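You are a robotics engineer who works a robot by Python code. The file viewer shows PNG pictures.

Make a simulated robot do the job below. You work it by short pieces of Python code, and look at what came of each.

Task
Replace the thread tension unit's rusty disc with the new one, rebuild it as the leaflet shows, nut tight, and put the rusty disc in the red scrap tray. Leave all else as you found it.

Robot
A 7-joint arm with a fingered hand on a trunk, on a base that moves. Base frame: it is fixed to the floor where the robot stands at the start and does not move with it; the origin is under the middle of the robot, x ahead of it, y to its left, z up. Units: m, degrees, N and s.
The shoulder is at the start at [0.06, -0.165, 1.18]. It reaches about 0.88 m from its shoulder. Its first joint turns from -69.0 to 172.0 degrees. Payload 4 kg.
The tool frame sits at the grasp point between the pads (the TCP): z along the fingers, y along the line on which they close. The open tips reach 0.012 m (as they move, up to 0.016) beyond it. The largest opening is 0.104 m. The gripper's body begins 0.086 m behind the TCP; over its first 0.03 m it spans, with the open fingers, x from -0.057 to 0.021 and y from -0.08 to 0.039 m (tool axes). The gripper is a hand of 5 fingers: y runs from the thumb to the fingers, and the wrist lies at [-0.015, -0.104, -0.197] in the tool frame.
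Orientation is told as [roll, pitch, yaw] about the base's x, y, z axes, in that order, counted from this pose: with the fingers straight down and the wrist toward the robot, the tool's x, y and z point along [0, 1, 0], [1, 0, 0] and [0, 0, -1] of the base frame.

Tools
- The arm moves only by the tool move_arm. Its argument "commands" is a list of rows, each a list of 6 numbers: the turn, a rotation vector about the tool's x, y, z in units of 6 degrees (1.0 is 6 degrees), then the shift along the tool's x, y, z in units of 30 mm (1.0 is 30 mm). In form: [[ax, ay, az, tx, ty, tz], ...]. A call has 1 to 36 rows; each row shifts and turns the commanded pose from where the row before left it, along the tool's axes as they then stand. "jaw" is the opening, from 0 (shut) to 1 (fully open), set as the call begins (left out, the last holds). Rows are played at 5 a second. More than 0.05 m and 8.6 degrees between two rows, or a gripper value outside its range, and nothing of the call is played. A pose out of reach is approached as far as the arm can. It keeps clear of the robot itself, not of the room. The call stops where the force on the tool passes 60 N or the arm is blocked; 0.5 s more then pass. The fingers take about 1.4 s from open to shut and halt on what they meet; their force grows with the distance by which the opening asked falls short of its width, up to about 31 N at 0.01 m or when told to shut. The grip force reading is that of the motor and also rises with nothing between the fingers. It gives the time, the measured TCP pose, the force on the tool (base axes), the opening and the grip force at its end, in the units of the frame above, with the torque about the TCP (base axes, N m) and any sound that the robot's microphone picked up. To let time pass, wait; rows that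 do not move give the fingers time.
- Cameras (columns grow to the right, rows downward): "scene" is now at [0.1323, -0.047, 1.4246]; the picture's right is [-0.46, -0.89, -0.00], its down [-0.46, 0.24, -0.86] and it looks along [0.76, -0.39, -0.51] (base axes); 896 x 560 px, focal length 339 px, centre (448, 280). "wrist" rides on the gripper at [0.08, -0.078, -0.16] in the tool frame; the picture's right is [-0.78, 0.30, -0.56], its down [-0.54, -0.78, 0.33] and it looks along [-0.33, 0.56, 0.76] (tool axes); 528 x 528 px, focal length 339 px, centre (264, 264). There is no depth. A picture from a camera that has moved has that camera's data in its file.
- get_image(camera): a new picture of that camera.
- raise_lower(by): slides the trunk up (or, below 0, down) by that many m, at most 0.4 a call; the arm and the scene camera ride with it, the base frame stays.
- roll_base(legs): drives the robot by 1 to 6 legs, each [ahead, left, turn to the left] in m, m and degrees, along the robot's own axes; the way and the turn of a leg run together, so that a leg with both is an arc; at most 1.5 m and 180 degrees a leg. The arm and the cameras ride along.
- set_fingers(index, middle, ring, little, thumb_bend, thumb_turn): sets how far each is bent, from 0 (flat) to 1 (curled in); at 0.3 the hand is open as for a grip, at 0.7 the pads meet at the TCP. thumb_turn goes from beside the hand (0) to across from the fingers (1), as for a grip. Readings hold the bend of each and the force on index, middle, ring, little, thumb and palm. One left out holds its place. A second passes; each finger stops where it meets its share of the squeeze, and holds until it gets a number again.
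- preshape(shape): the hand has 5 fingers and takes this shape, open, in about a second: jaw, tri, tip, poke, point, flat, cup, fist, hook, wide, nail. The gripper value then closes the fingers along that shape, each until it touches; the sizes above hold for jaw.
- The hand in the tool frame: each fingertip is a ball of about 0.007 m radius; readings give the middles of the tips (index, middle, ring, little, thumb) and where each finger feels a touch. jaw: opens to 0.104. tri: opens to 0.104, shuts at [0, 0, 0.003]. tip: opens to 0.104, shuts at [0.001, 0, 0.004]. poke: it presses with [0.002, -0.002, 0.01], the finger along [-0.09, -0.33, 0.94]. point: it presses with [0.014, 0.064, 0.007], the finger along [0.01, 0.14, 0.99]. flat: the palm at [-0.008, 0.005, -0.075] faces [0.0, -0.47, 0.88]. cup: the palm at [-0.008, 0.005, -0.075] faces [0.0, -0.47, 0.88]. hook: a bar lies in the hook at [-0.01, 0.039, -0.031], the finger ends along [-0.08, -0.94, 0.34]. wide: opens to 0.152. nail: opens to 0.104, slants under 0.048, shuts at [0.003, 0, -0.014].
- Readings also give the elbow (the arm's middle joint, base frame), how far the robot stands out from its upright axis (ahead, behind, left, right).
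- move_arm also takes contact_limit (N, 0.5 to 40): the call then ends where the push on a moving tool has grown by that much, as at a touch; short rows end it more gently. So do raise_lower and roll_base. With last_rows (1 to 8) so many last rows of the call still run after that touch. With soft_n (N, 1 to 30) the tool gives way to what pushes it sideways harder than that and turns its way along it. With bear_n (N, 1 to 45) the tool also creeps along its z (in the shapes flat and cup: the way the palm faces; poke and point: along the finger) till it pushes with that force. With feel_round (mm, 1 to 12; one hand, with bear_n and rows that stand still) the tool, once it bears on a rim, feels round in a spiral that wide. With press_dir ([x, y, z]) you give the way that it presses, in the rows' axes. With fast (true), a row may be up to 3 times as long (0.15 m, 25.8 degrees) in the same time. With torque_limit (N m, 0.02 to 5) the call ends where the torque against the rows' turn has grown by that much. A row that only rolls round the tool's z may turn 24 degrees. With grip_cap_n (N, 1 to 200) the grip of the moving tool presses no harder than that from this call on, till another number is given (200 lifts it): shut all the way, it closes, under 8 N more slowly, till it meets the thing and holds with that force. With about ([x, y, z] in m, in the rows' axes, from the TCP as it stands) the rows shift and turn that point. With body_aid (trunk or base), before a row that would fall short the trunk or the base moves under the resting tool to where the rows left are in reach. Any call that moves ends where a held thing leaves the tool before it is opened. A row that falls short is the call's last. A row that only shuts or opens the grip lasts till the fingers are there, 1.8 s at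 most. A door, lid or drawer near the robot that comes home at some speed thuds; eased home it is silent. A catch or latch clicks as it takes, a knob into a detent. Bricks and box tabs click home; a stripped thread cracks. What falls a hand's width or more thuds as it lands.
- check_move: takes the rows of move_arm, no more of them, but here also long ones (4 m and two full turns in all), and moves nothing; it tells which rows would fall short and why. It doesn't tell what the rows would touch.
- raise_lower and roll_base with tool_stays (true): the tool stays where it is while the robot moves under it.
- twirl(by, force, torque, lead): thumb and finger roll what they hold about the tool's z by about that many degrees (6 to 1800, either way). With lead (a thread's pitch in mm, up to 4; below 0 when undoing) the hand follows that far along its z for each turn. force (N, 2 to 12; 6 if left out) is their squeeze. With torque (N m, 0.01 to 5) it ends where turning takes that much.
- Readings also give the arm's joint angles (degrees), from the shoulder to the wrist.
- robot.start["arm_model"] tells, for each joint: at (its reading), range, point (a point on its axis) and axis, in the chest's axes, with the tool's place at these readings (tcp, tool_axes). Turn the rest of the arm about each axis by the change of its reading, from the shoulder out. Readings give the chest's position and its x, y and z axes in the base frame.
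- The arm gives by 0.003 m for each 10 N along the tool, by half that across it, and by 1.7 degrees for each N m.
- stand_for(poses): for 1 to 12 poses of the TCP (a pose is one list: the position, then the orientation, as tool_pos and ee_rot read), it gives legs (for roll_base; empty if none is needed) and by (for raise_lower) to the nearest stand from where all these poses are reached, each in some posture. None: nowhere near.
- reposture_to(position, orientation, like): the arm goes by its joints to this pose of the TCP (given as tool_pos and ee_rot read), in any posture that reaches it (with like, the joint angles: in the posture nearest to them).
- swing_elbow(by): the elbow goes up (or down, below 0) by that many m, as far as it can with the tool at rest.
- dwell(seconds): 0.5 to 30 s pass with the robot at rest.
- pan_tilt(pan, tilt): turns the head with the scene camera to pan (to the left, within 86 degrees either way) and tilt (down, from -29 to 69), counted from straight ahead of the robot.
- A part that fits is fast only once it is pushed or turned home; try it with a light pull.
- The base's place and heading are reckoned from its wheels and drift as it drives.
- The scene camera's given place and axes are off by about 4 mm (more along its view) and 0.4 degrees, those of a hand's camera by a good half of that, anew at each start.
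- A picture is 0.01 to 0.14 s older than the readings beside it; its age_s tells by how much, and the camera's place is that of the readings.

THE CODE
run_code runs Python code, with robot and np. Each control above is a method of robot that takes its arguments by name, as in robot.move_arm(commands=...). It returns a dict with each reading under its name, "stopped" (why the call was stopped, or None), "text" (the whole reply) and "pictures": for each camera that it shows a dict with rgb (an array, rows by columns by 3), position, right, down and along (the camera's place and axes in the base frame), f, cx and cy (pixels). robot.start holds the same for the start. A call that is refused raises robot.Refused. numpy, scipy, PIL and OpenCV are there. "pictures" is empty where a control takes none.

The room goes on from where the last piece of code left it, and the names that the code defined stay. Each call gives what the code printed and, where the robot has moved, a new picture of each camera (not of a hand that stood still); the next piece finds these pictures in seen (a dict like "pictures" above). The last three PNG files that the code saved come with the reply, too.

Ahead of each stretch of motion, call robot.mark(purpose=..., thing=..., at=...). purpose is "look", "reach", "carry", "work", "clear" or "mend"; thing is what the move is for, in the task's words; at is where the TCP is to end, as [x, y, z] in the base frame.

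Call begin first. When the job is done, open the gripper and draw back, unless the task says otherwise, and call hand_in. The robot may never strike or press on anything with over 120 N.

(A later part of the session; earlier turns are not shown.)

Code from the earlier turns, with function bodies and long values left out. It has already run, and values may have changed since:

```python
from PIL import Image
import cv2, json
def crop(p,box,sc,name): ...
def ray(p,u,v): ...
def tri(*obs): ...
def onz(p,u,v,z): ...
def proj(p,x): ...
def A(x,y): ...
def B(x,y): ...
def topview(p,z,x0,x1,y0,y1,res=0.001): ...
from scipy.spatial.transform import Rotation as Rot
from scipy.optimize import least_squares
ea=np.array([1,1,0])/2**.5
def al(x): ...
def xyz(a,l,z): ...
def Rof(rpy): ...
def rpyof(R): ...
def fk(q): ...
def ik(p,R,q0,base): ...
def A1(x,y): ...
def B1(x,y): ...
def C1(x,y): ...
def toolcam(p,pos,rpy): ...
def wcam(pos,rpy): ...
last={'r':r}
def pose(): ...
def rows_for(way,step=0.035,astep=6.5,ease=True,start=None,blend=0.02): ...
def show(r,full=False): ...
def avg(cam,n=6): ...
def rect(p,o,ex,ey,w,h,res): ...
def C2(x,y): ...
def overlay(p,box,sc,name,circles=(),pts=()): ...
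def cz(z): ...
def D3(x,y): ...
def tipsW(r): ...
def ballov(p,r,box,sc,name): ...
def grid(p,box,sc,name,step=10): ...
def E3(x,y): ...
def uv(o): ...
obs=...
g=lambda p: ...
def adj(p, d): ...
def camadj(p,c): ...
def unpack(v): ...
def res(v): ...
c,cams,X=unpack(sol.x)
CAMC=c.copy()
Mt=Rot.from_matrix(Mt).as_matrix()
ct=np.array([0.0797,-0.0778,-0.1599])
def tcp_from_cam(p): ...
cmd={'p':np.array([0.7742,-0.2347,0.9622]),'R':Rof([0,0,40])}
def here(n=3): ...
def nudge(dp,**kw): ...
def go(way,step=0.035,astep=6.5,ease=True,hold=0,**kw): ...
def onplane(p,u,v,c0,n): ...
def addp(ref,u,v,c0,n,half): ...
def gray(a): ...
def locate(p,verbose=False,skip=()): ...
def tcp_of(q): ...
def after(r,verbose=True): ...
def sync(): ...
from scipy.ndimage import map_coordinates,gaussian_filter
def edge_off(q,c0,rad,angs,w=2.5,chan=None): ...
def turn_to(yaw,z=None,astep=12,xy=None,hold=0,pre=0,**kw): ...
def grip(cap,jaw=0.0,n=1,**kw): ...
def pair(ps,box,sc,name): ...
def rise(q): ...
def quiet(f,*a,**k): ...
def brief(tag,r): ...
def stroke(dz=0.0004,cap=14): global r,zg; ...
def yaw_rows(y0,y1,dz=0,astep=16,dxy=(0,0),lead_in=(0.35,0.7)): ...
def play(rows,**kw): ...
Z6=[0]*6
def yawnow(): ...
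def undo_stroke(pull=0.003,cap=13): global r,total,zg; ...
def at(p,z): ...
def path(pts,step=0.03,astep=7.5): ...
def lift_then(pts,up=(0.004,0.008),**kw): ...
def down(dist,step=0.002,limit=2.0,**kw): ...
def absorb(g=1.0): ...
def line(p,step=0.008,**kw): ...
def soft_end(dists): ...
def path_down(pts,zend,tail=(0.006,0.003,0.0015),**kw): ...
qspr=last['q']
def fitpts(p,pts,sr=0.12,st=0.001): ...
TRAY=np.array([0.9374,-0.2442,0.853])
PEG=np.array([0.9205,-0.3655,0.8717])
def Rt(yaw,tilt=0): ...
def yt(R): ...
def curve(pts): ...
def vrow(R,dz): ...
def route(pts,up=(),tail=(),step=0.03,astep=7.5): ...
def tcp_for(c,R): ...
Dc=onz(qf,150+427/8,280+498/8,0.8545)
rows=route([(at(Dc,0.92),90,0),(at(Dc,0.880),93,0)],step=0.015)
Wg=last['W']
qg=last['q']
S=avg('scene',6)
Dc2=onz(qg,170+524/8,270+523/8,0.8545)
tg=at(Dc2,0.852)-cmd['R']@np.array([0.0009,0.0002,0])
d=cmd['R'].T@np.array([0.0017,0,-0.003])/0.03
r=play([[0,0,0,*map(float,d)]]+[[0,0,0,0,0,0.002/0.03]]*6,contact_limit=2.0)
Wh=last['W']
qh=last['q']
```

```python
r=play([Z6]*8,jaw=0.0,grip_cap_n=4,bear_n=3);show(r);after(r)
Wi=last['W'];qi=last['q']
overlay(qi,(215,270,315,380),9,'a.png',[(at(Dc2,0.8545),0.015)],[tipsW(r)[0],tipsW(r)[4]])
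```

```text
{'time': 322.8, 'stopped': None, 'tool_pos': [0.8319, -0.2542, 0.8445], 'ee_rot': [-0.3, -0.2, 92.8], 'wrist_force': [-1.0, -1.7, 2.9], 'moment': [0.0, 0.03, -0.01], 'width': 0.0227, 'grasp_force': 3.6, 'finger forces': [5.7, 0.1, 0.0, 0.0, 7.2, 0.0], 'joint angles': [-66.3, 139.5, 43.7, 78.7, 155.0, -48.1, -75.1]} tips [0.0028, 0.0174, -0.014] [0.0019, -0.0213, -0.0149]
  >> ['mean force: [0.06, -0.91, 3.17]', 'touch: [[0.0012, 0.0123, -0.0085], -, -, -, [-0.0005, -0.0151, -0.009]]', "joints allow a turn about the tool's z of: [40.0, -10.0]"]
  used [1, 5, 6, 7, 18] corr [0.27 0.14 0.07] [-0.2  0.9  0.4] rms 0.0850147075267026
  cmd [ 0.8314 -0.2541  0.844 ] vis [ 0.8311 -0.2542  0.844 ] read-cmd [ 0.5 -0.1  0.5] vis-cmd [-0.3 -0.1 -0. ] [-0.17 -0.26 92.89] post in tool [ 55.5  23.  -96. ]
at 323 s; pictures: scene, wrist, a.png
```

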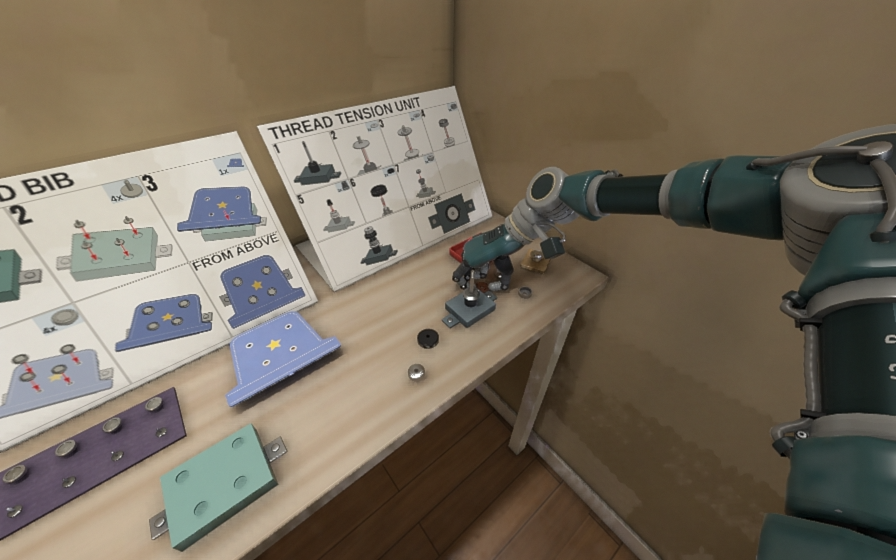

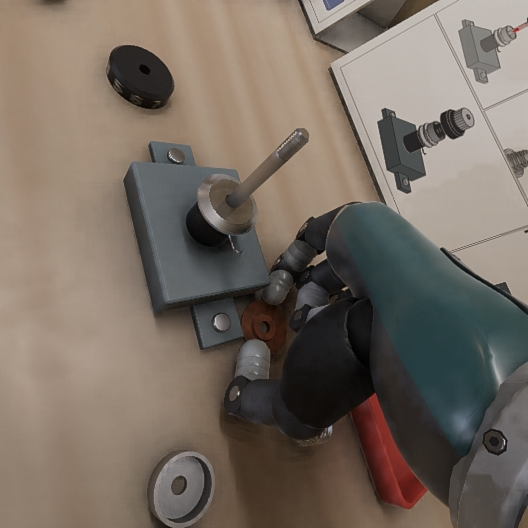

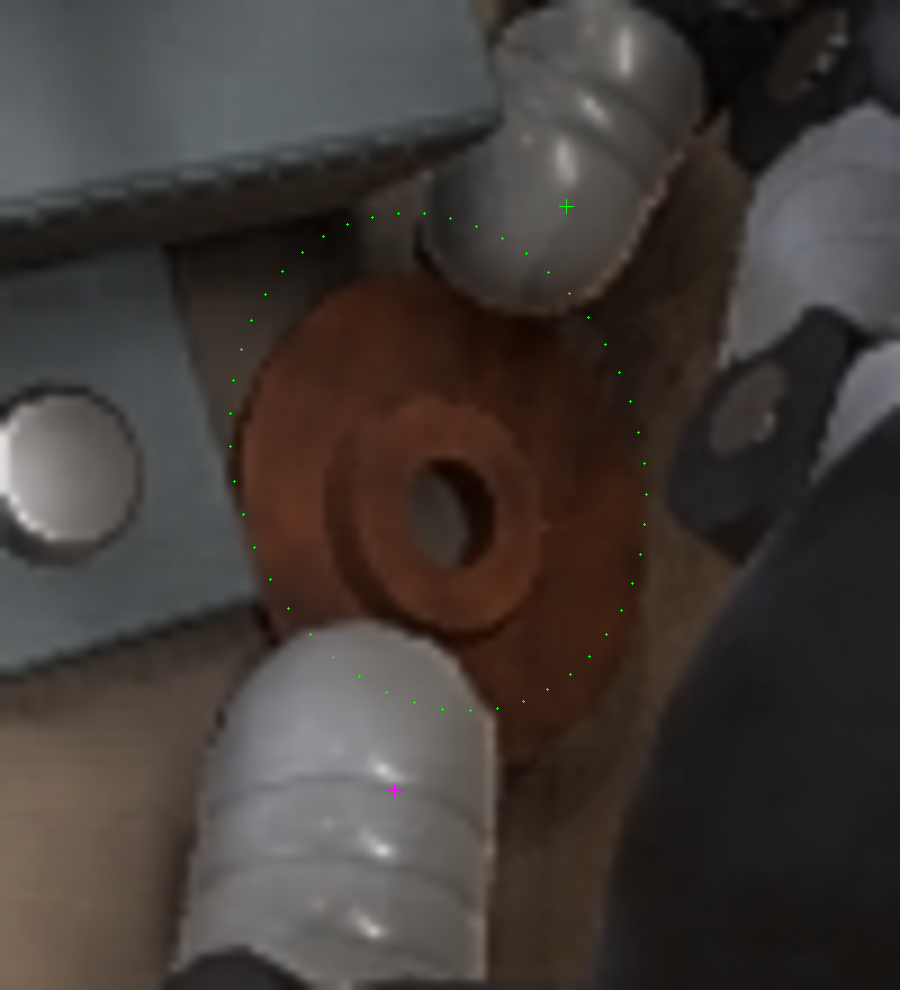

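```python
cmd['p'][2]=0.8435
R_=cmd['R']
r=play([vrow(R_,0.004),vrow(R_,0.008)]);show(r);after(r)
Wj=last['W']
pair([Wi,Wj],(215,270,315,380),8,'a.png')
```

```text
{'time': 323.7, 'stopped': None, 'tool_pos': [0.8313, -0.2535, 0.8554], 'ee_rot': [-0.3, -0.1, 92.8], 'wrist_force': [0.5, 0.6, 0.9], 'moment': [-0.02, 0.0, 0.0], 'width': 0.0221, 'grasp_force': 3.9, 'finger forces': [5.4, 0.0, 0.0, 0.0, 6.0, 0.1], 'joint angles': [-64.9, 139.3, 43.7, 79.2, 154.8, -48.9, -74.0]} tips [0.0035, 0.0178, -0.0134] [0.0025, -0.0201, -0.0152]
  >> ['touch: [[-0.0001, 0.013, -0.0077], -, -, -, [-0.0006, -0.0148, -0.0082]]', "joints allow a turn about the tool's z of: [40.0, -10.0]"]
  used [1, 5, 6, 7, 18] corr [0.14 0.13 0.07] [-0.2 -0.3 -0. ] rms 0.10592394436559237
  cmd [ 0.8314 -0.2541  0.8555] vis [ 0.83   -0.2536  0.8549] read-cmd [-0.1  0.6 -0.1] vis-cmd [-1.4  0.5 -0.6] [-0.18 -0.15 92.91] post in tool [ 54.4  22.1 -85.1]
at 324 s; pictures: scene, wrist, a.png
```

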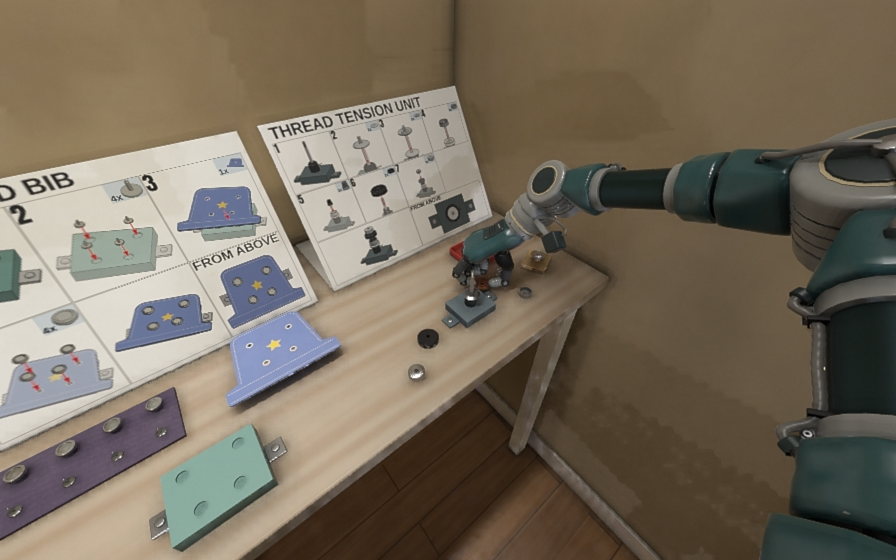

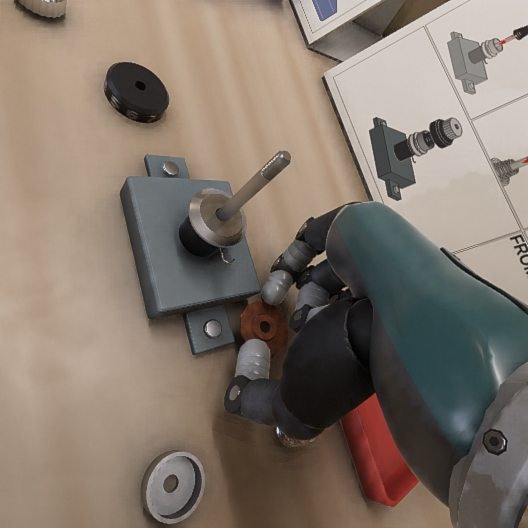

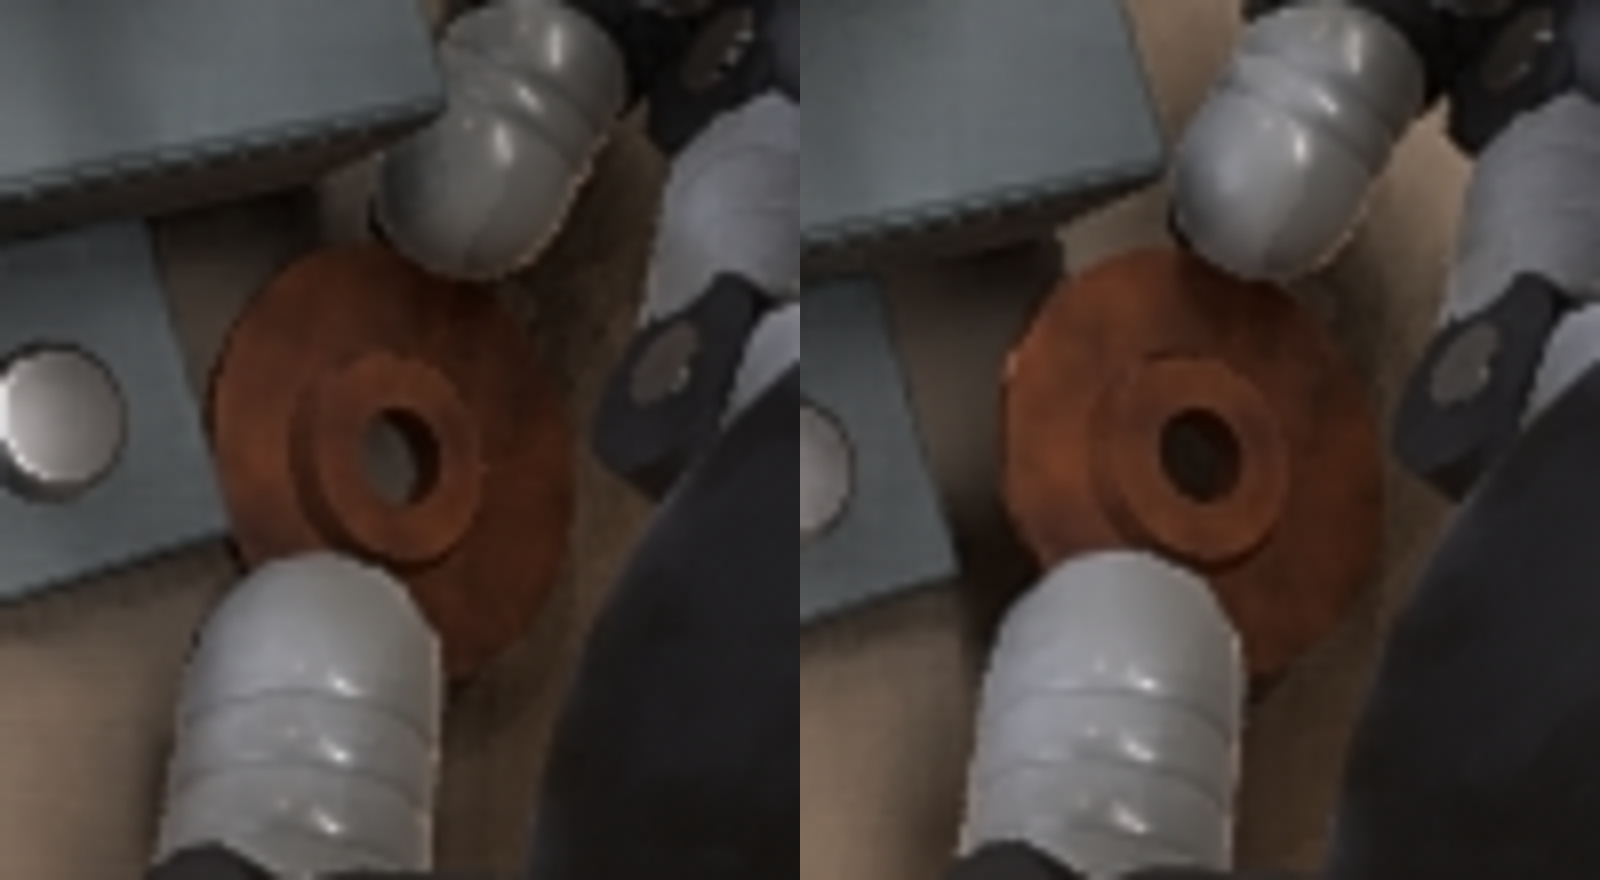

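```python
tt=at(TRAY,0.864)-ea*0.004
rows=route([(at(Dc2+0.15*(tt-Dc2),0.893),85,0),(at(tt,0.893),48,0),(tt,45,0)],up=(0.008,0.008),tail=(0.004,0.002),step=0.018,astep=7)
t=robot.check_move(commands=rows)['text'];print(t)
if t.startswith('every row'):
    robot.mark(purpose="carry",thing="rusty disc (into the red scrap tray)",at=tt.tolist())
    r=play(rows);show(r);after(r)
    Wk=last['W'];pair([Wj,Wk],(215,270,315,380),8,'a.png')
```

```text
every row is in reach
fingertips at the last pose, as now bent (base frame): [[0.945, -0.232, 0.877], [0.937, -0.256, 0.919], [0.948, -0.269, 0.926], [0.955, -0.278, 0.931], [0.919, -0.26, 0.879]]
{'time': 326.5, 'stopped': None, 'tool_pos': [0.9345, -0.2475, 0.8637], 'ee_rot': [0.1, -0.3, 45.2], 'wrist_force': [0.1, 0.2, -0.5], 'moment': [-0.01, 0.0, -0.01], 'width': 0.0209, 'grasp_force': 4.0, 'finger forces': [6.1, 0.0, 0.1, 0.1, 6.4, 0.0], 'joint angles': [-64.2, 147.0, 38.7, 72.1, 135.2, -28.8, -16.2]} tips [0.0021, 0.0169, -0.0132] [0.002, -0.0212, -0.0143]
  >> ['touch: [[0.0, 0.0134, -0.0083], -, -, -, [0.0001, -0.0159, -0.0074]]', "joints allow a turn about the tool's z of: [0.0, 0.0]"]
  used [7, 10, 11, 12] corr [ 0.05  0.16 -0.02] [-1.1 -0.2  0.1] rms 0.04761773291039045
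  cmd [ 0.9346 -0.247   0.864 ] vis [ 0.9336 -0.2476  0.8631] read-cmd [-0.1 -0.5 -0.3] vis-cmd [-1.  -0.6 -0.9] [ 0.15 -0.18 45.12] post in tool [ 122.3 -103.   -76.8]
at 327 s; pictures: scene, wrist, a.png
```

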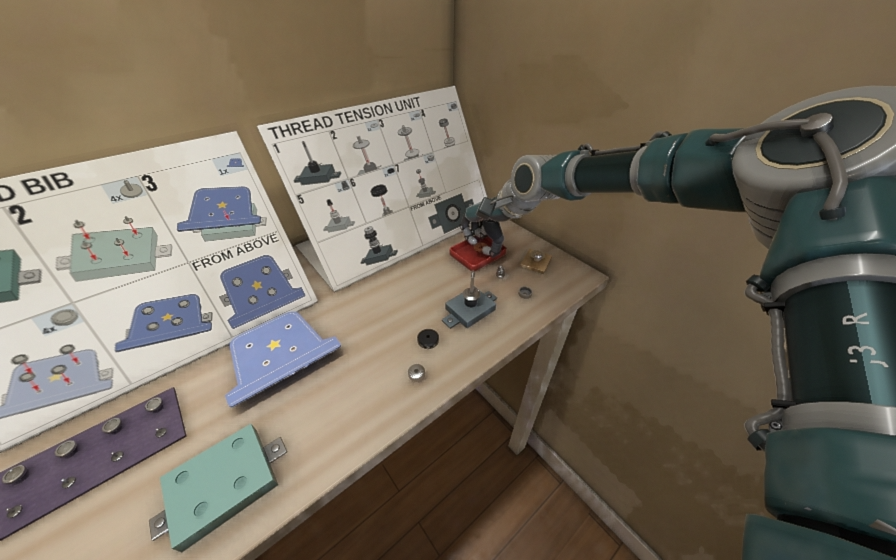

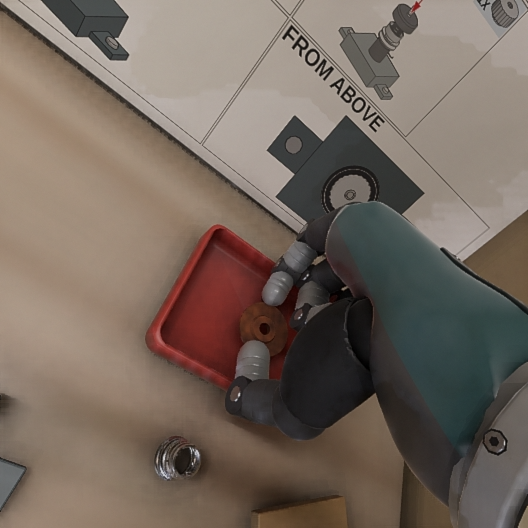

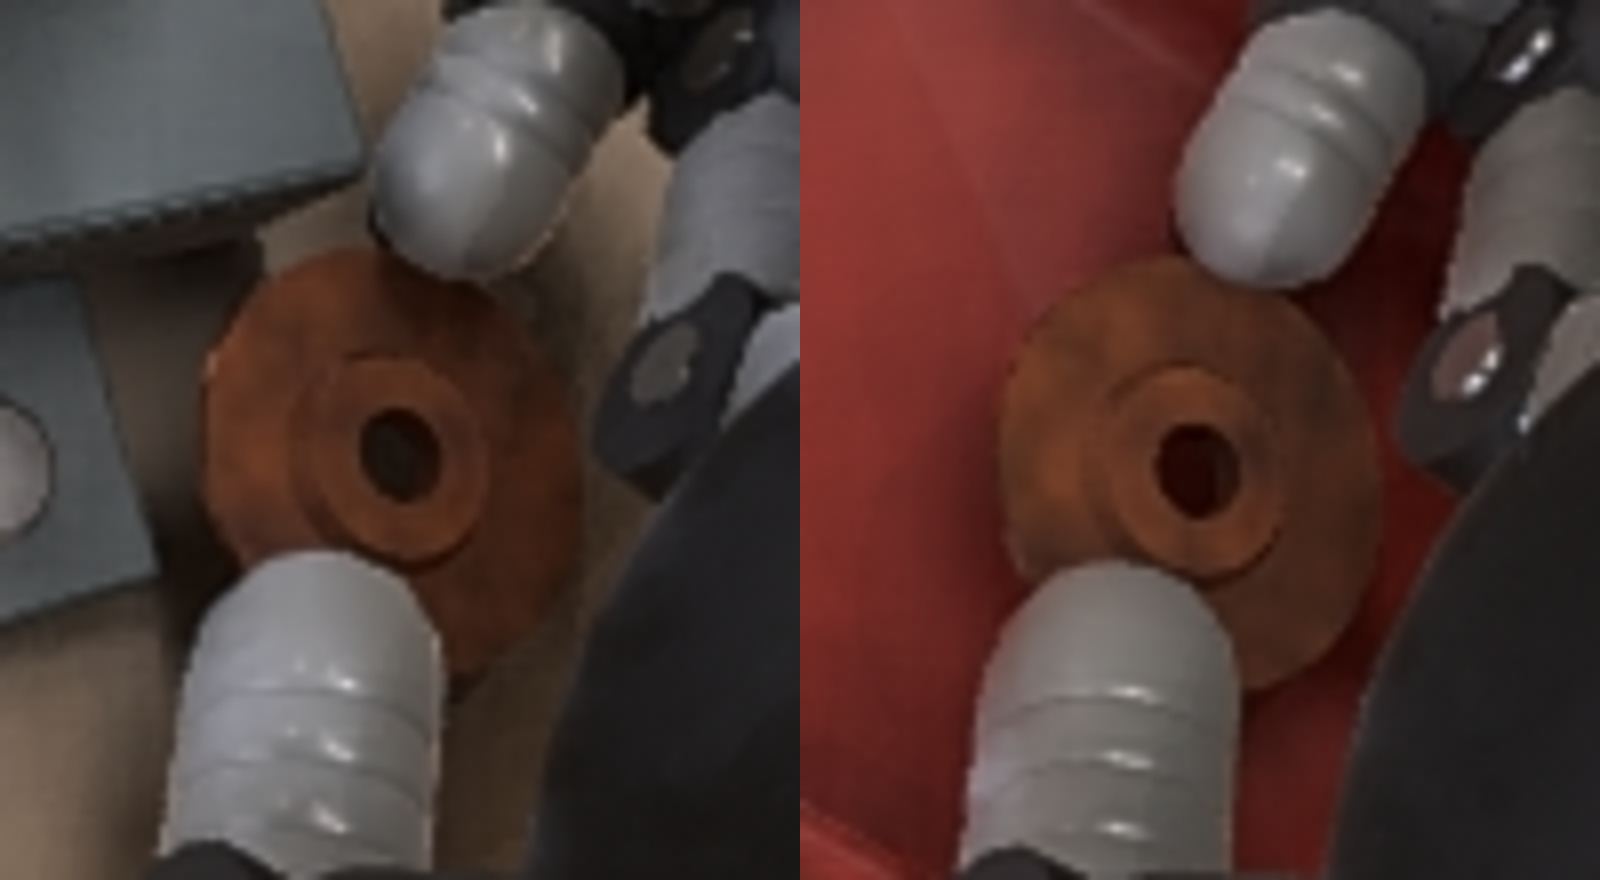

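```python
qk2=last['q'];pk2=last['p'].copy();Rk2=last['R'].copy()
robot.mark(purpose="clear",thing="rusty disc (let go in the red scrap tray)",at=(tt-[0,0,0.002]).tolist())
r=play([vrow(cmd['R'],-0.002),Z6,Z6,Z6],jaw=0.41);show(r);after(r)
crop(last['W'],(140,215,330,400),6,'a.png')
```

```text
{'time': 327.8, 'stopped': None, 'tool_pos': [0.9348, -0.2481, 0.8616], 'ee_rot': [0.1, -0.2, 45.2], 'wrist_force': [0.6, 0.6, -0.1], 'moment': [0.03, -0.03, 0.0], 'width': 0.044, 'grasp_force': 0.1, 'finger forces': [0.0, 0.0, 0.0, 0.1, 0.0, 0.1], 'joint angles': [-64.5, 147.1, 38.7, 72.0, 135.1, -28.6, -16.2]} tips [0.0004, 0.0285, -0.0138] [0.0017, -0.0303, -0.0161]
  >> ['mean force: [-0.28, 0.05, 0.03]', "joints allow a turn about the tool's z of: [0.0, 0.0]"]
  used [7, 10, 11, 12] corr [ 0.22  0.12 -0.  ] [-0.9  0.3  0.5] rms 0.044355724190393124
  cmd [ 0.9346 -0.247   0.862 ] vis [ 0.9337 -0.2466  0.8607] read-cmd [ 0.2 -1.1 -0.4] vis-cmd [-0.9  0.4 -1.3] [ 0.19 -0.3  45.24] post in tool [ 122.  -103.3  -79.4]
at 328 s; pictures: scene, wrist, a.png
```

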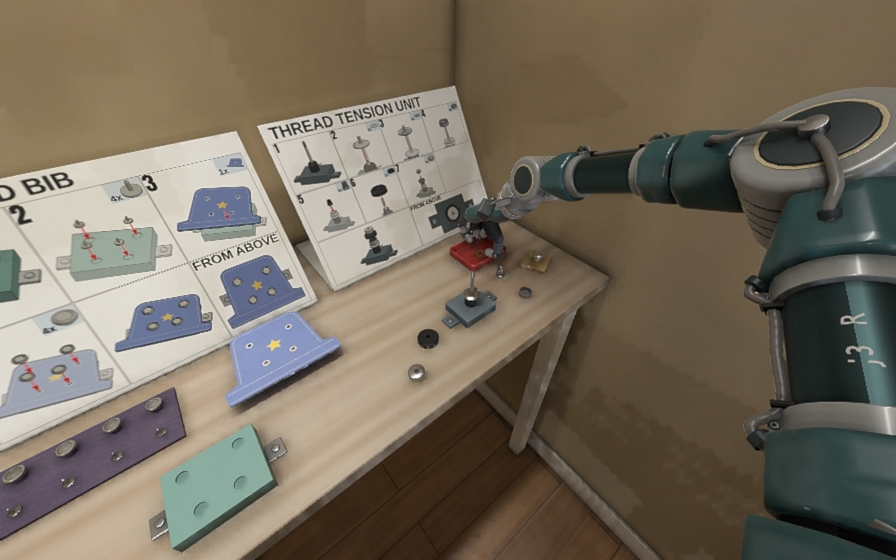

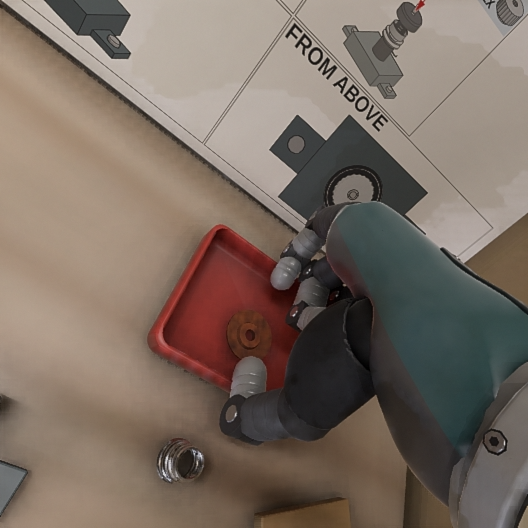

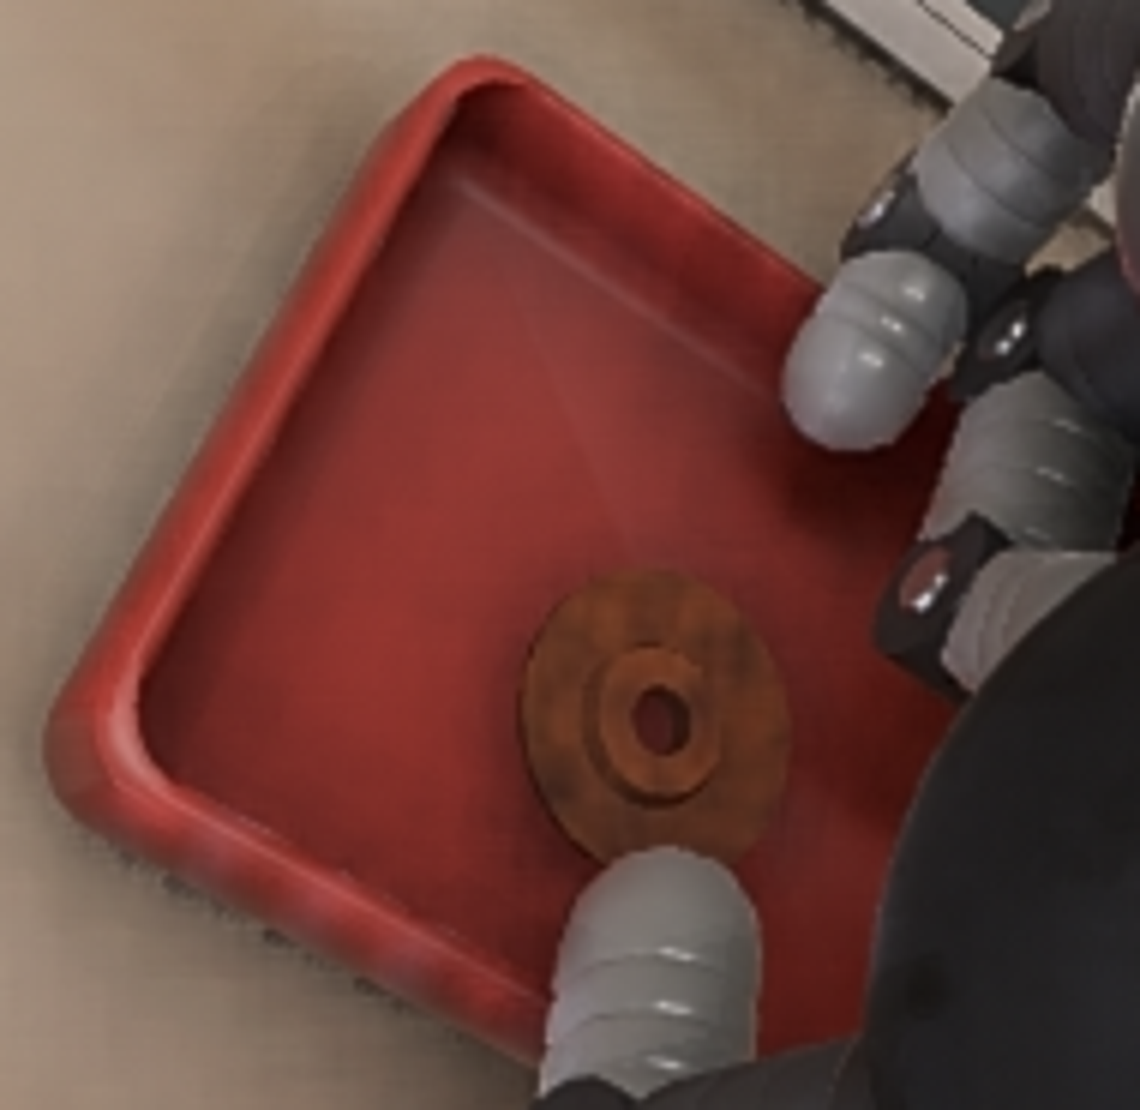

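```python
# wrist camera in the tool frame (calibrated)
def toolview(p):
    q=dict(p);q.update(position=ct.copy(),right=Mt[:,0].copy(),down=Mt[:,1].copy(),along=Mt[:,2].copy());return camadj(q,CAMC)
def circ(c,rv,rad,h,t):
    Rr_=Rot.from_rotvec([np.radians(rv[0]),np.radians(rv[1]),0]).as_matrix()
    return np.array(c)+(Rr_@np.stack([rad*np.cos(t),rad*np.sin(t),np.full_like(t,h)])).T
def projn(p,X):
    D=X-p['position'];z=D@p['along'];return np.stack([p['cx']+p['f']*(D@p['right'])/z,p['cy']+p['f']*(D@p['down'])/z],-1)
def draw(p,box,sc,name,curves,pts=()):
    im=np.array(Image.fromarray(p['rgb']).crop(box).resize((int((box[2]-box[0])*sc),int((box[3]-box[1])*sc)),Image.BICUBIC))
    cols=[(0,255,0),(255,0,255),(0,255,255),(255,255,0),(255,80,0),(80,120,255)]
    for i,X_ in enumerate(curves):
        for u in (projn(p,X_)-box[:2])*sc: cv2.circle(im,(int(round(u[0])),int(round(u[1]))),1,cols[i%6],-1)
    for u in pts:
        u=(np.array(u)-box[:2])*sc;cv2.drawMarker(im,(int(u[0]),int(u[1])),(255,255,255),cv2.MARKER_CROSS,6,1)
    if name: Image.fromarray(im).save(name)
    return im
T48=np.linspace(0,2*np.pi,48,endpoint=False)
def snap(p,X_,Xout,w=1.8):
    im=p['rgb'].astype('f4');U=projn(p,X_);V=projn(p,Xout);out=[]
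    tt_=np.gradient(U,axis=0);tt_/=np.linalg.norm(tt_,axis=1)[:,None]
    for u,v,t in zip(U,V,tt_):
        nn=np.array([t[1],-t[0]]);nn*=np.sign(nn@(v-u));ss=np.arange(-w,w+.01,0.1);P=u[None]+ss[:,None]*nn-.5
        x0,y0=int(u[0])-8,int(u[1])-8;sub=im[y0:y0+17,x0:x0+17]
        prof=np.stack([np.mean([map_coordinates(sub[...,k],[(P+a*t)[:,1]-y0,(P+a*t)[:,0]-x0],order=3,mode='nearest') for a in(-.6,0,.6)],0) for k in range(3)],-1)
        g_=gaussian_filter(np.linalg.norm(np.gradient(prof,axis=0),axis=1),2);i=g_.argmax()
        out.append((u+ss[i]*nn,nn,g_[i]*10 if 0<i<len(ss)-1 else 0))
    return out
def fitcirc(p,c0,rv0,rings,freez=True,freet=True,sz=0.0015,st=8,it=4,gmin=3,w=1.8):
    # rings: (radius,height,angles in degrees)
    x=np.r_[c0,rv0].astype(float);x0=x.copy()
    for _ in range(it):
        O=[]
        for rad,h,ang in rings:
            t=np.radians(np.array(ang,float))
            for tk,(u,nn,g_) in zip(t,snap(p,circ(x[:3],x[3:],rad,h,t),circ(x[:3],x[3:],rad+1e-4,h,t),w)):
                if g_>gmin: O.append((rad,h,tk,u,nn))
        def f(x):
            return np.r_[[(projn(p,circ(x[:3],x[3:],rad,h,np.array([tk])))[0]-u)@nn/0.25 for rad,h,tk,u,nn in O],(x[2]-x0[2])/(sz if freez else 1e-6),(x[3:]-x0[3:])/(st if freet else 1e-3)]
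        s_=least_squares(f,x,loss='soft_l1',x_scale=[1e-3]*3+[3,3]);x=s_.x
    print('  fit n',len(O),'c(mm)',(x[:3]*1000).round(2),'tilt',x[3:].round(1),'rms px',(np.sqrt(np.mean(s_.fun[:-3]**2))*0.25).round(2))
    return x,[o[3] for o in O]
RD=0.0148
for nm,Wx in (('table',Wi),('lifted',Wj),('tray',Wk)):
    tv=toolview(Wx)
    x,P=fitcirc(tv,[0.002,-0.002,-0.0105],[0,0],[(RD,0,np.arange(-35,60,6)),(RD,0,np.arange(115,250,6))],w=2.2)
    draw(tv,(225,285,305,370),10,'a.png' if nm=='tray' else 'b.png',[circ(x[:3],x[3:],RD,0,T48),circ(x[:3],x[3:],0.007,-0.0005,T48),circ(x[:3],x[3:],0.0033,-0.0005,T48)],P)
```

```text
fit n 34 c(mm) [ 0.57 -2.52 -9.93] tilt [-1.1 -0.4] rms px 0.53
  fit n 35 c(mm) [-0.16 -1.8  -8.99] tilt [ 1.3 -5.2] rms px 0.72
  fit n 38 c(mm) [-0.59 -2.43 -8.34] tilt [-0.2 -5.6] rms px 0.41
at 328 s; pictures: b.png, a.png
```

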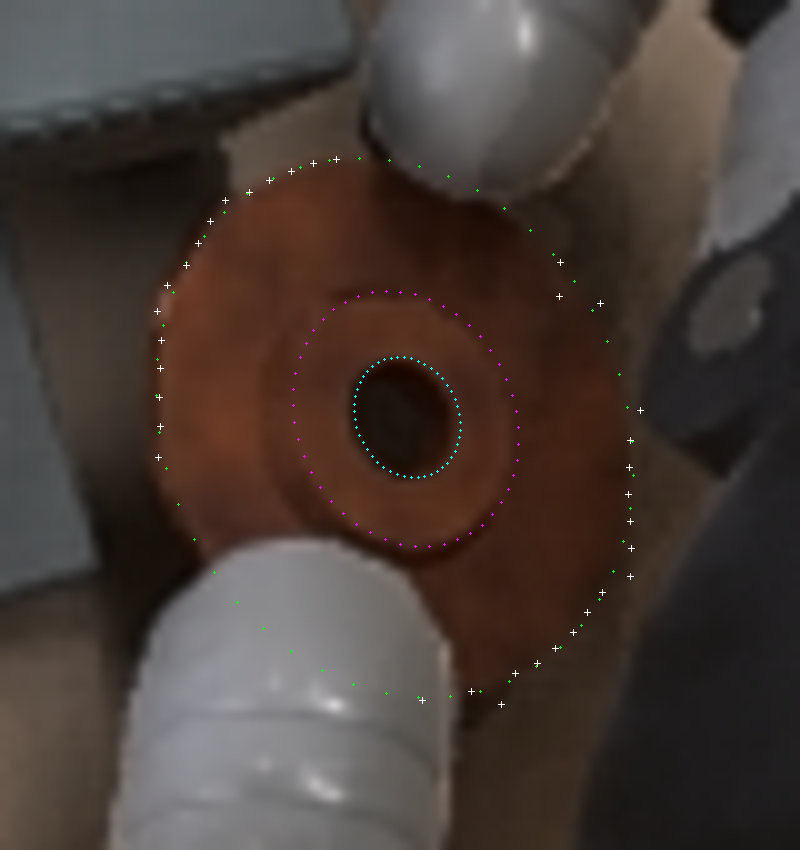

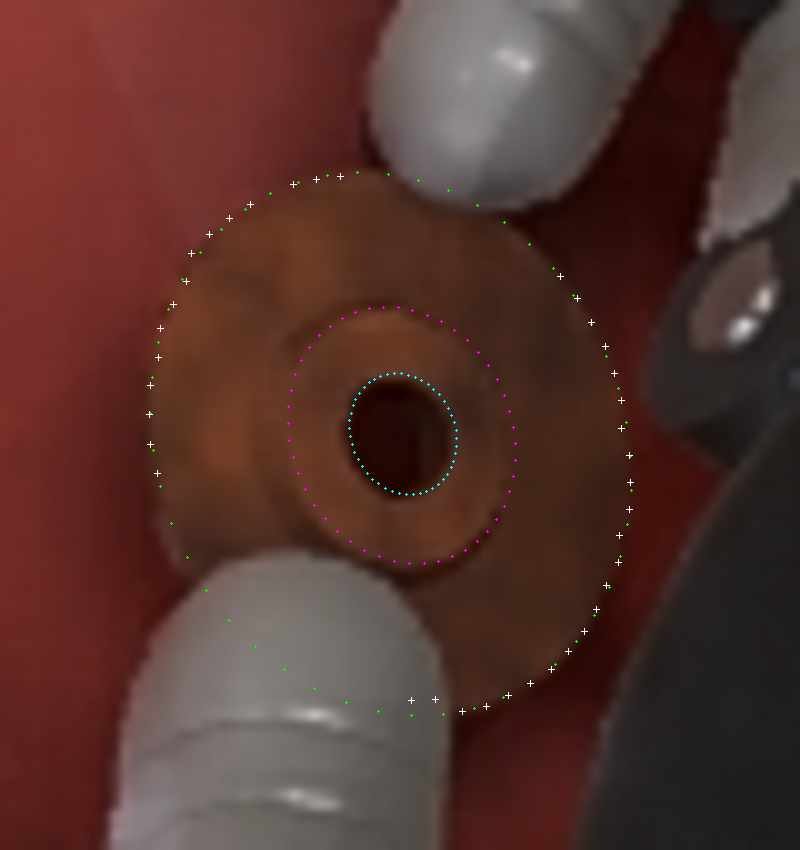

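```python
INH=np.array([0.0005,-0.002,-0.0103])
def wfit(q,c0,rad,angs,rv=(0,0),**kw): return fitcirc(q,c0,rv,[(rad,0,np.array(angs))],**kw)
x,P=wfit(qspr,at(PEG,0.869),RD,np.arange(-170,60,6),freet=False,w=2.2);print(x)
draw(qspr,(330,380,395,455),12,'b.png',[circ(x[:3],x[3:],RD,0,T48),circ(at(PEG,PEG[2]),[0,0],0.0023,0,T48)],P)
gp=at(PEG,0.869)-Rt(42)@INH;print(gp)
absorb(0.4)
robot.mark(purpose="reach",thing="new disc",at=gp.tolist())
r=play(route([(at(TRAY,0.905),45,0),(at(gp,0.91),42,0),(at(gp,0.882),42,0)],up=(0.006,),step=0.02));show(r);after(r)
print(al(np.array(r['elbow'])))
Wl=last['W'];ql=last['q']
draw(ql,(190,270,320,400),8,'a.png',[circ(at(PEG,0.869),[0,0],RD,0,T48),circ(at(PEG,PEG[2]),[0,0],0.0023,0,T48)])
```

```text
fit n 38 c(mm) [ 918.51 -363.36  872.66] tilt [-0. -0.] rms px 0.58
[ 0.9185 -0.3634  0.8727 -0.     -0.    ]
[ 0.9223 -0.3645  0.8587]
{'time': 330.5, 'stopped': None, 'tool_pos': [0.9209, -0.3646, 0.8828], 'ee_rot': [0.0, -0.3, 42.0], 'wrist_force': [-0.1, 0.8, 0.5], 'moment': [0.01, -0.04, 0.01], 'width': 0.0436, 'grasp_force': 0.0, 'finger forces': [0.0, 0.0, 0.1, 0.0, 0.0, 0.1], 'joint angles': [-57.5, 131.5, 36.8, 78.4, 130.8, -33.2, -20.7]} tips [0.0004, 0.0285, -0.0138] [0.0017, -0.0303, -0.0161]
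  >> ["joints allow a turn about the tool's z of: [20.0, -30.0]"]
  used [] corr [0. 0. 0.] [0. 0. 0.] rms None
  cmd [ 0.9223 -0.3645  0.882 ] vis [ 0.9201 -0.3671  0.8808] read-cmd [-1.4 -0.1  0.8] vis-cmd [-2.2 -2.6 -1.2] [-0.06 -0.2  41.89] post in tool [196.1 -19.9 -59.4]
[-0.0025 -0.8203  1.1864]
at 330 s; pictures: scene, wrist, b.png, a.png
```

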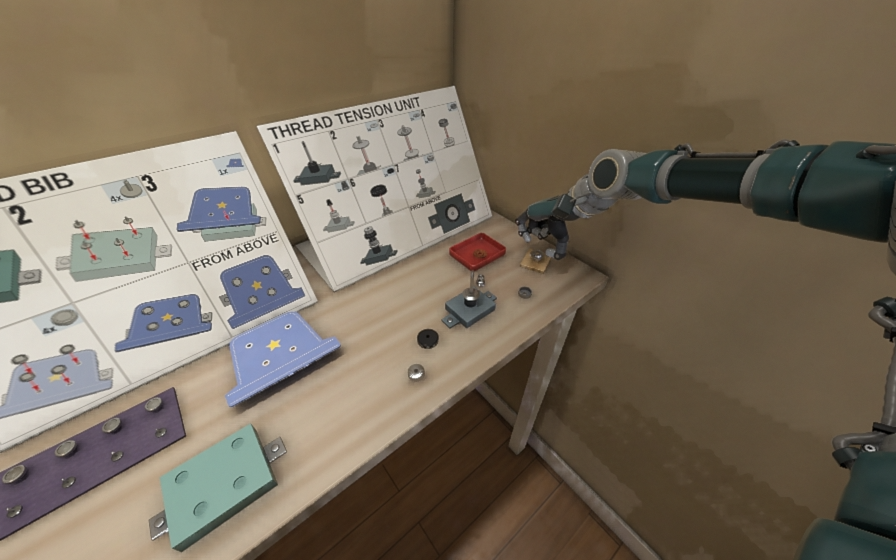

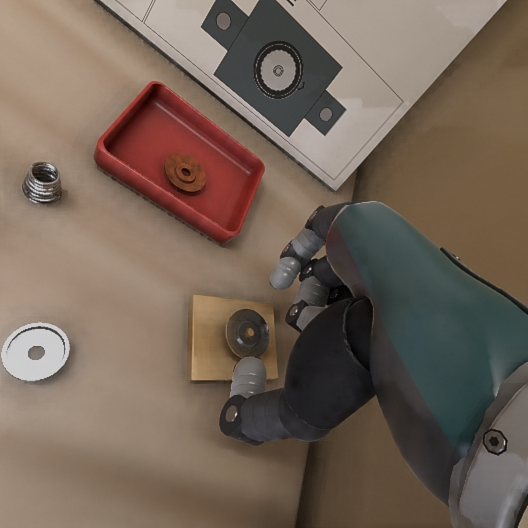

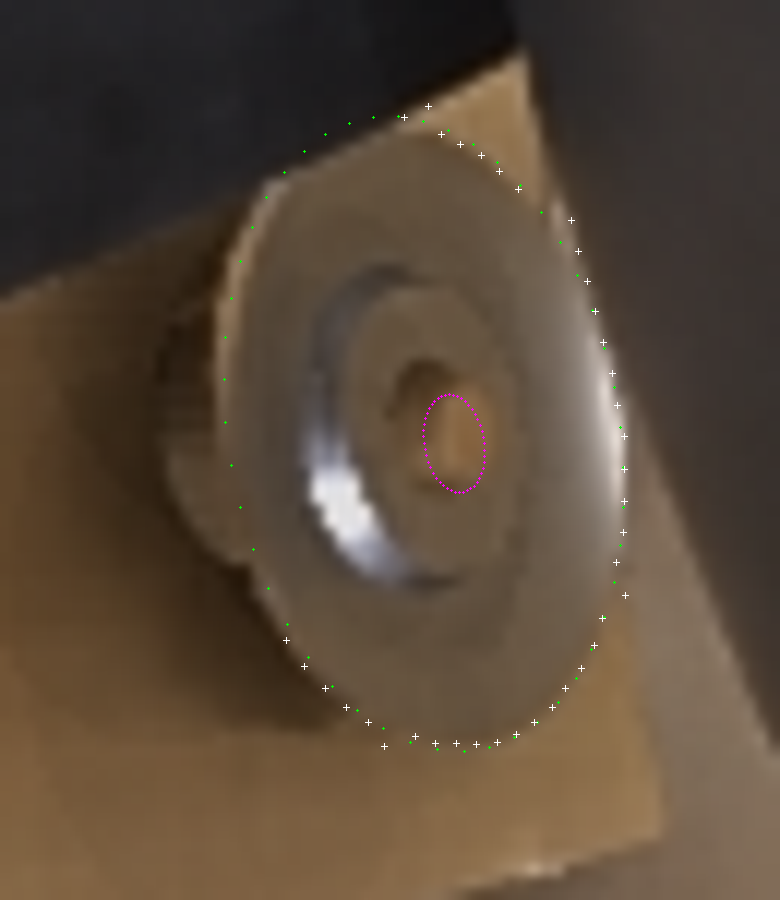

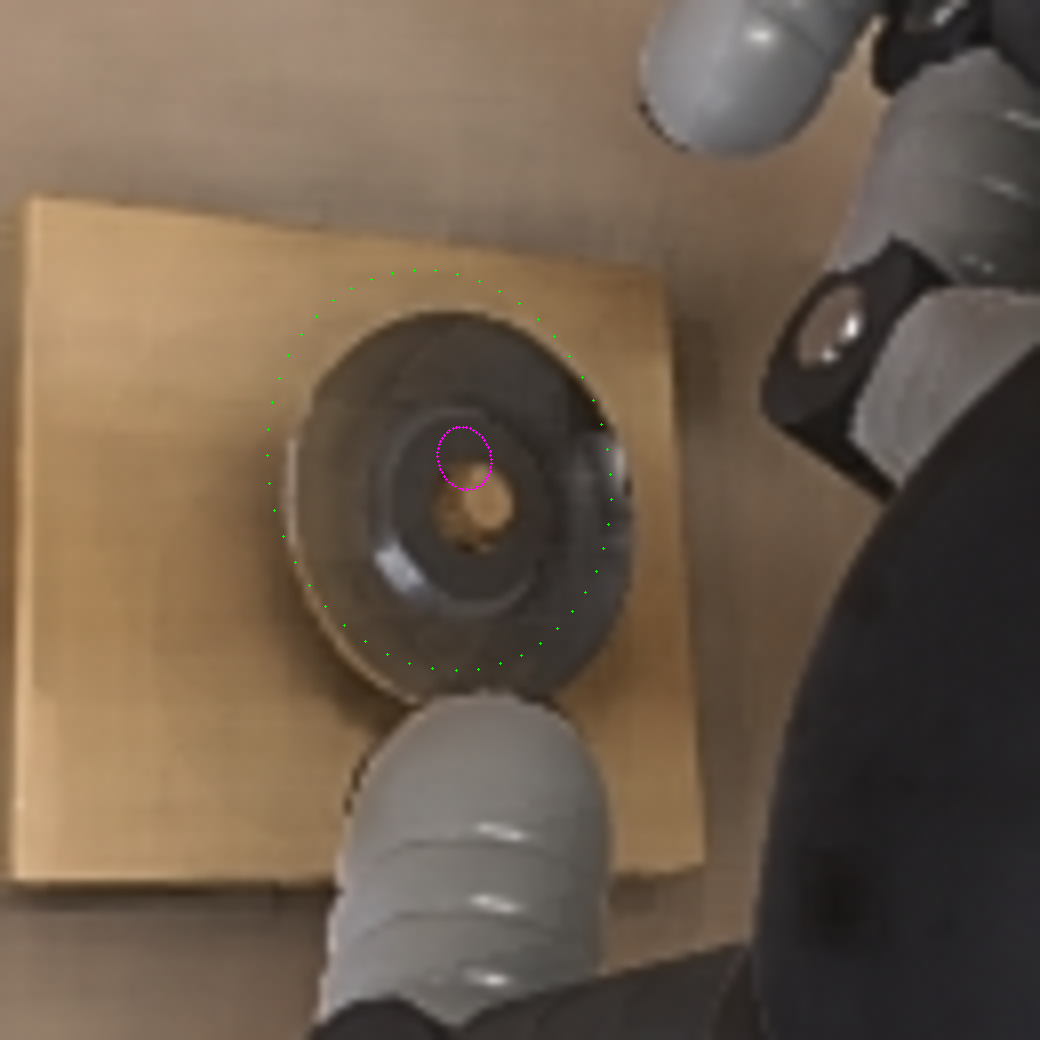

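```python
tv=toolview(Wl)
o,d=ray(tv,190+461/8,270+512/8);c0=o+d*(0.0123-o[2])/d[2];print(c0)
x,P=fitcirc(tv,c0,[0,0],[(RD,0,np.arange(-50,250,6))],freet=False,sz=0.004,w=1.5)
draw(tv,(215,295,285,370),13,'a.png',[circ(x[:3],x[3:],RD,0,T48),circ(x[:3],x[3:],0.007,-0.0005,T48),circ(x[:3],x[3:],0.0033,-0.0005,T48)],P)
o,d=ray(tv,190+489/8,270+503/8)
for zz in (0.008,0.010,0.012): print('peg top',o+d*(zz-o[2])/d[2])
# same measure on the rusty disc lying on the table, known height
for Wx,zt in ((Wg,0.8797-0.8545),(Wh,0.844-0.8545)):
    tv2=toolview(Wx);c1=Rt(93).T@(Dc2-(at(Dc2,0.8797) if Wx is Wg else np.array([0.8309,-0.2545,0.844])))
    print(zt,end='');fitcirc(tv2,c1,[0,0],[(RD,0,np.arange(-50,250,6))],freet=False,sz=0.004,w=2.2)
print(tri((ql,190+489/8,270+503/8),(qspr,295+662/9,375+368/9),(cams[1],*obs['peg'][1]),(cams[3],*obs['peg'][3]),(cams[2],*obs['peg'][2])))
```

```text
[-0.0017 -0.0011  0.0123]
  fit n 48 c(mm) [-1.93 -0.79 11.54] tilt [-0. -0.] rms px 0.43
peg top [-0.0016 -0.0013  0.008 ]
peg top [-0.0025 -0.0004  0.01  ]
peg top [-0.0035  0.0006  0.012 ]
0.0252  fit n 48 c(mm) [-1.11  0.9  26.63] tilt [-0.  0.] rms px 0.46
-0.010500000000000065  fit n 46 c(mm) [ 1.32  1.97 -9.  ] tilt [-0.  0.] rms px 0.54
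(array([ 0.9217, -0.3666,  0.8705]), [0.0027, 0.001, 0.0014, 0.0003, 0.0006])
at 330 s; pictures: a.png
```

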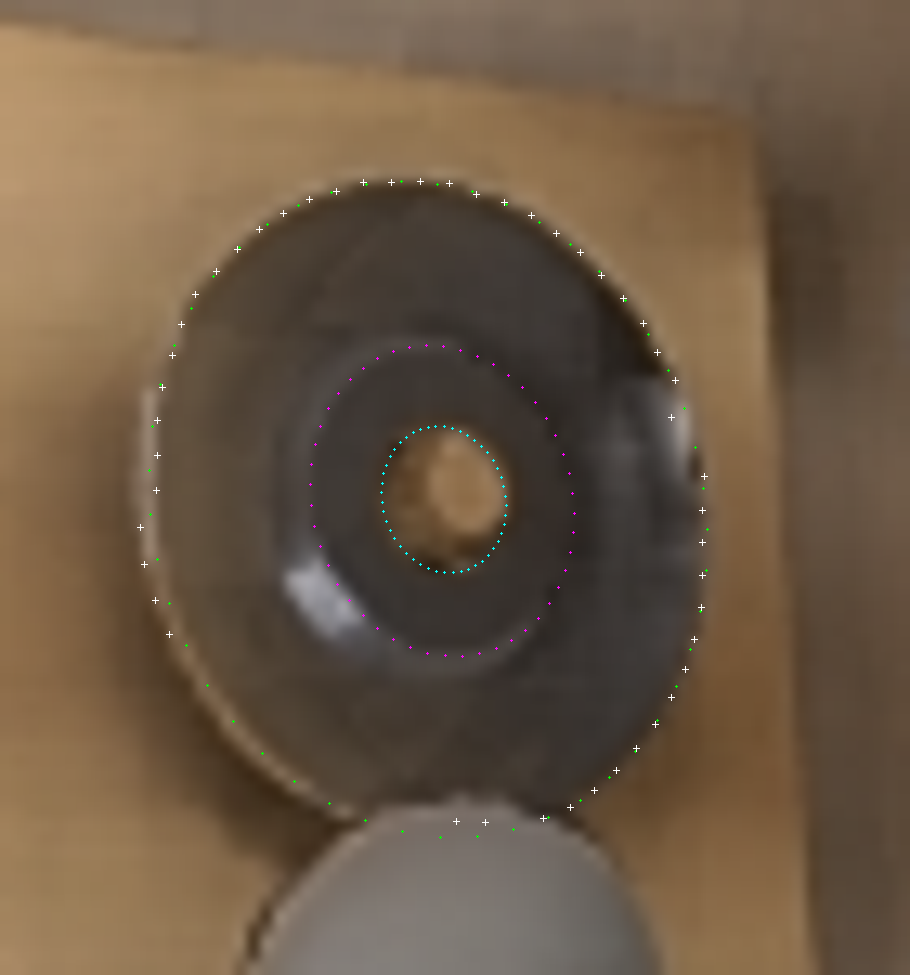

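```python
def rel(d,n=3,**kw):
    w=np.ones(n)
    if n>2: w[0]=0.7;w[-1]=0.45
    w/=w.sum();r=play([[0,0,0,*map(float,np.array(d)*f/0.03)] for f in w],**kw);show(r);after(r);return r
r=rel([-0.0021,0.0013,0.0213],4,contact_limit=2.5)
Wm=last['W'];tv=toolview(Wm)
x,P=fitcirc(tv,[0.0003,-0.002,-0.0097],[0,0],[(RD,0,np.arange(-50,60,6)),(RD,0,np.arange(120,240,6))],freet=False,sz=0.004,w=2.2)
draw(tv,(215,270,315,385),9,'a.png',[circ(x[:3],x[3:],RD,0,T48),circ(x[:3],x[3:],0.007,-0.0005,T48),circ(x[:3],x[3:],0.0033,-0.0005,T48)],P)
```

```text
{'time': 331.8, 'stopped': None, 'tool_pos': [0.9249, -0.3658, 0.8602], 'ee_rot': [0.0, -0.3, 42.0], 'wrist_force': [-0.6, -0.7, 0.2], 'moment': [-0.02, 0.02, 0.01], 'width': 0.0436, 'grasp_force': 0.1, 'finger forces': [0.0, 0.1, 0.0, 0.0, 0.0, 0.0], 'joint angles': [-60.7, 131.6, 37.7, 77.3, 131.0, -31.4, -21.9]} tips [0.0004, 0.0285, -0.0138] [0.0017, -0.0303, -0.0161]
  >> ["joints allow a turn about the tool's z of: [20.0, -20.0]"]
  used [] corr [0. 0. 0.] [0. 0. 0.] rms None
  cmd [ 0.9247 -0.3652  0.8607] vis [ 0.9242 -0.3659  0.8598] read-cmd [ 0.2 -0.6 -0.5] vis-cmd [-0.4 -0.7 -0.9] [-0.04 -0.36 41.93] post in tool [197.9 -23.3 -80.4]
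  fit n 39 c(mm) [ 0.73 -2.41 -9.52] tilt [-0.  0.] rms px 0.56
at 332 s; pictures: scene, wrist, a.png
```

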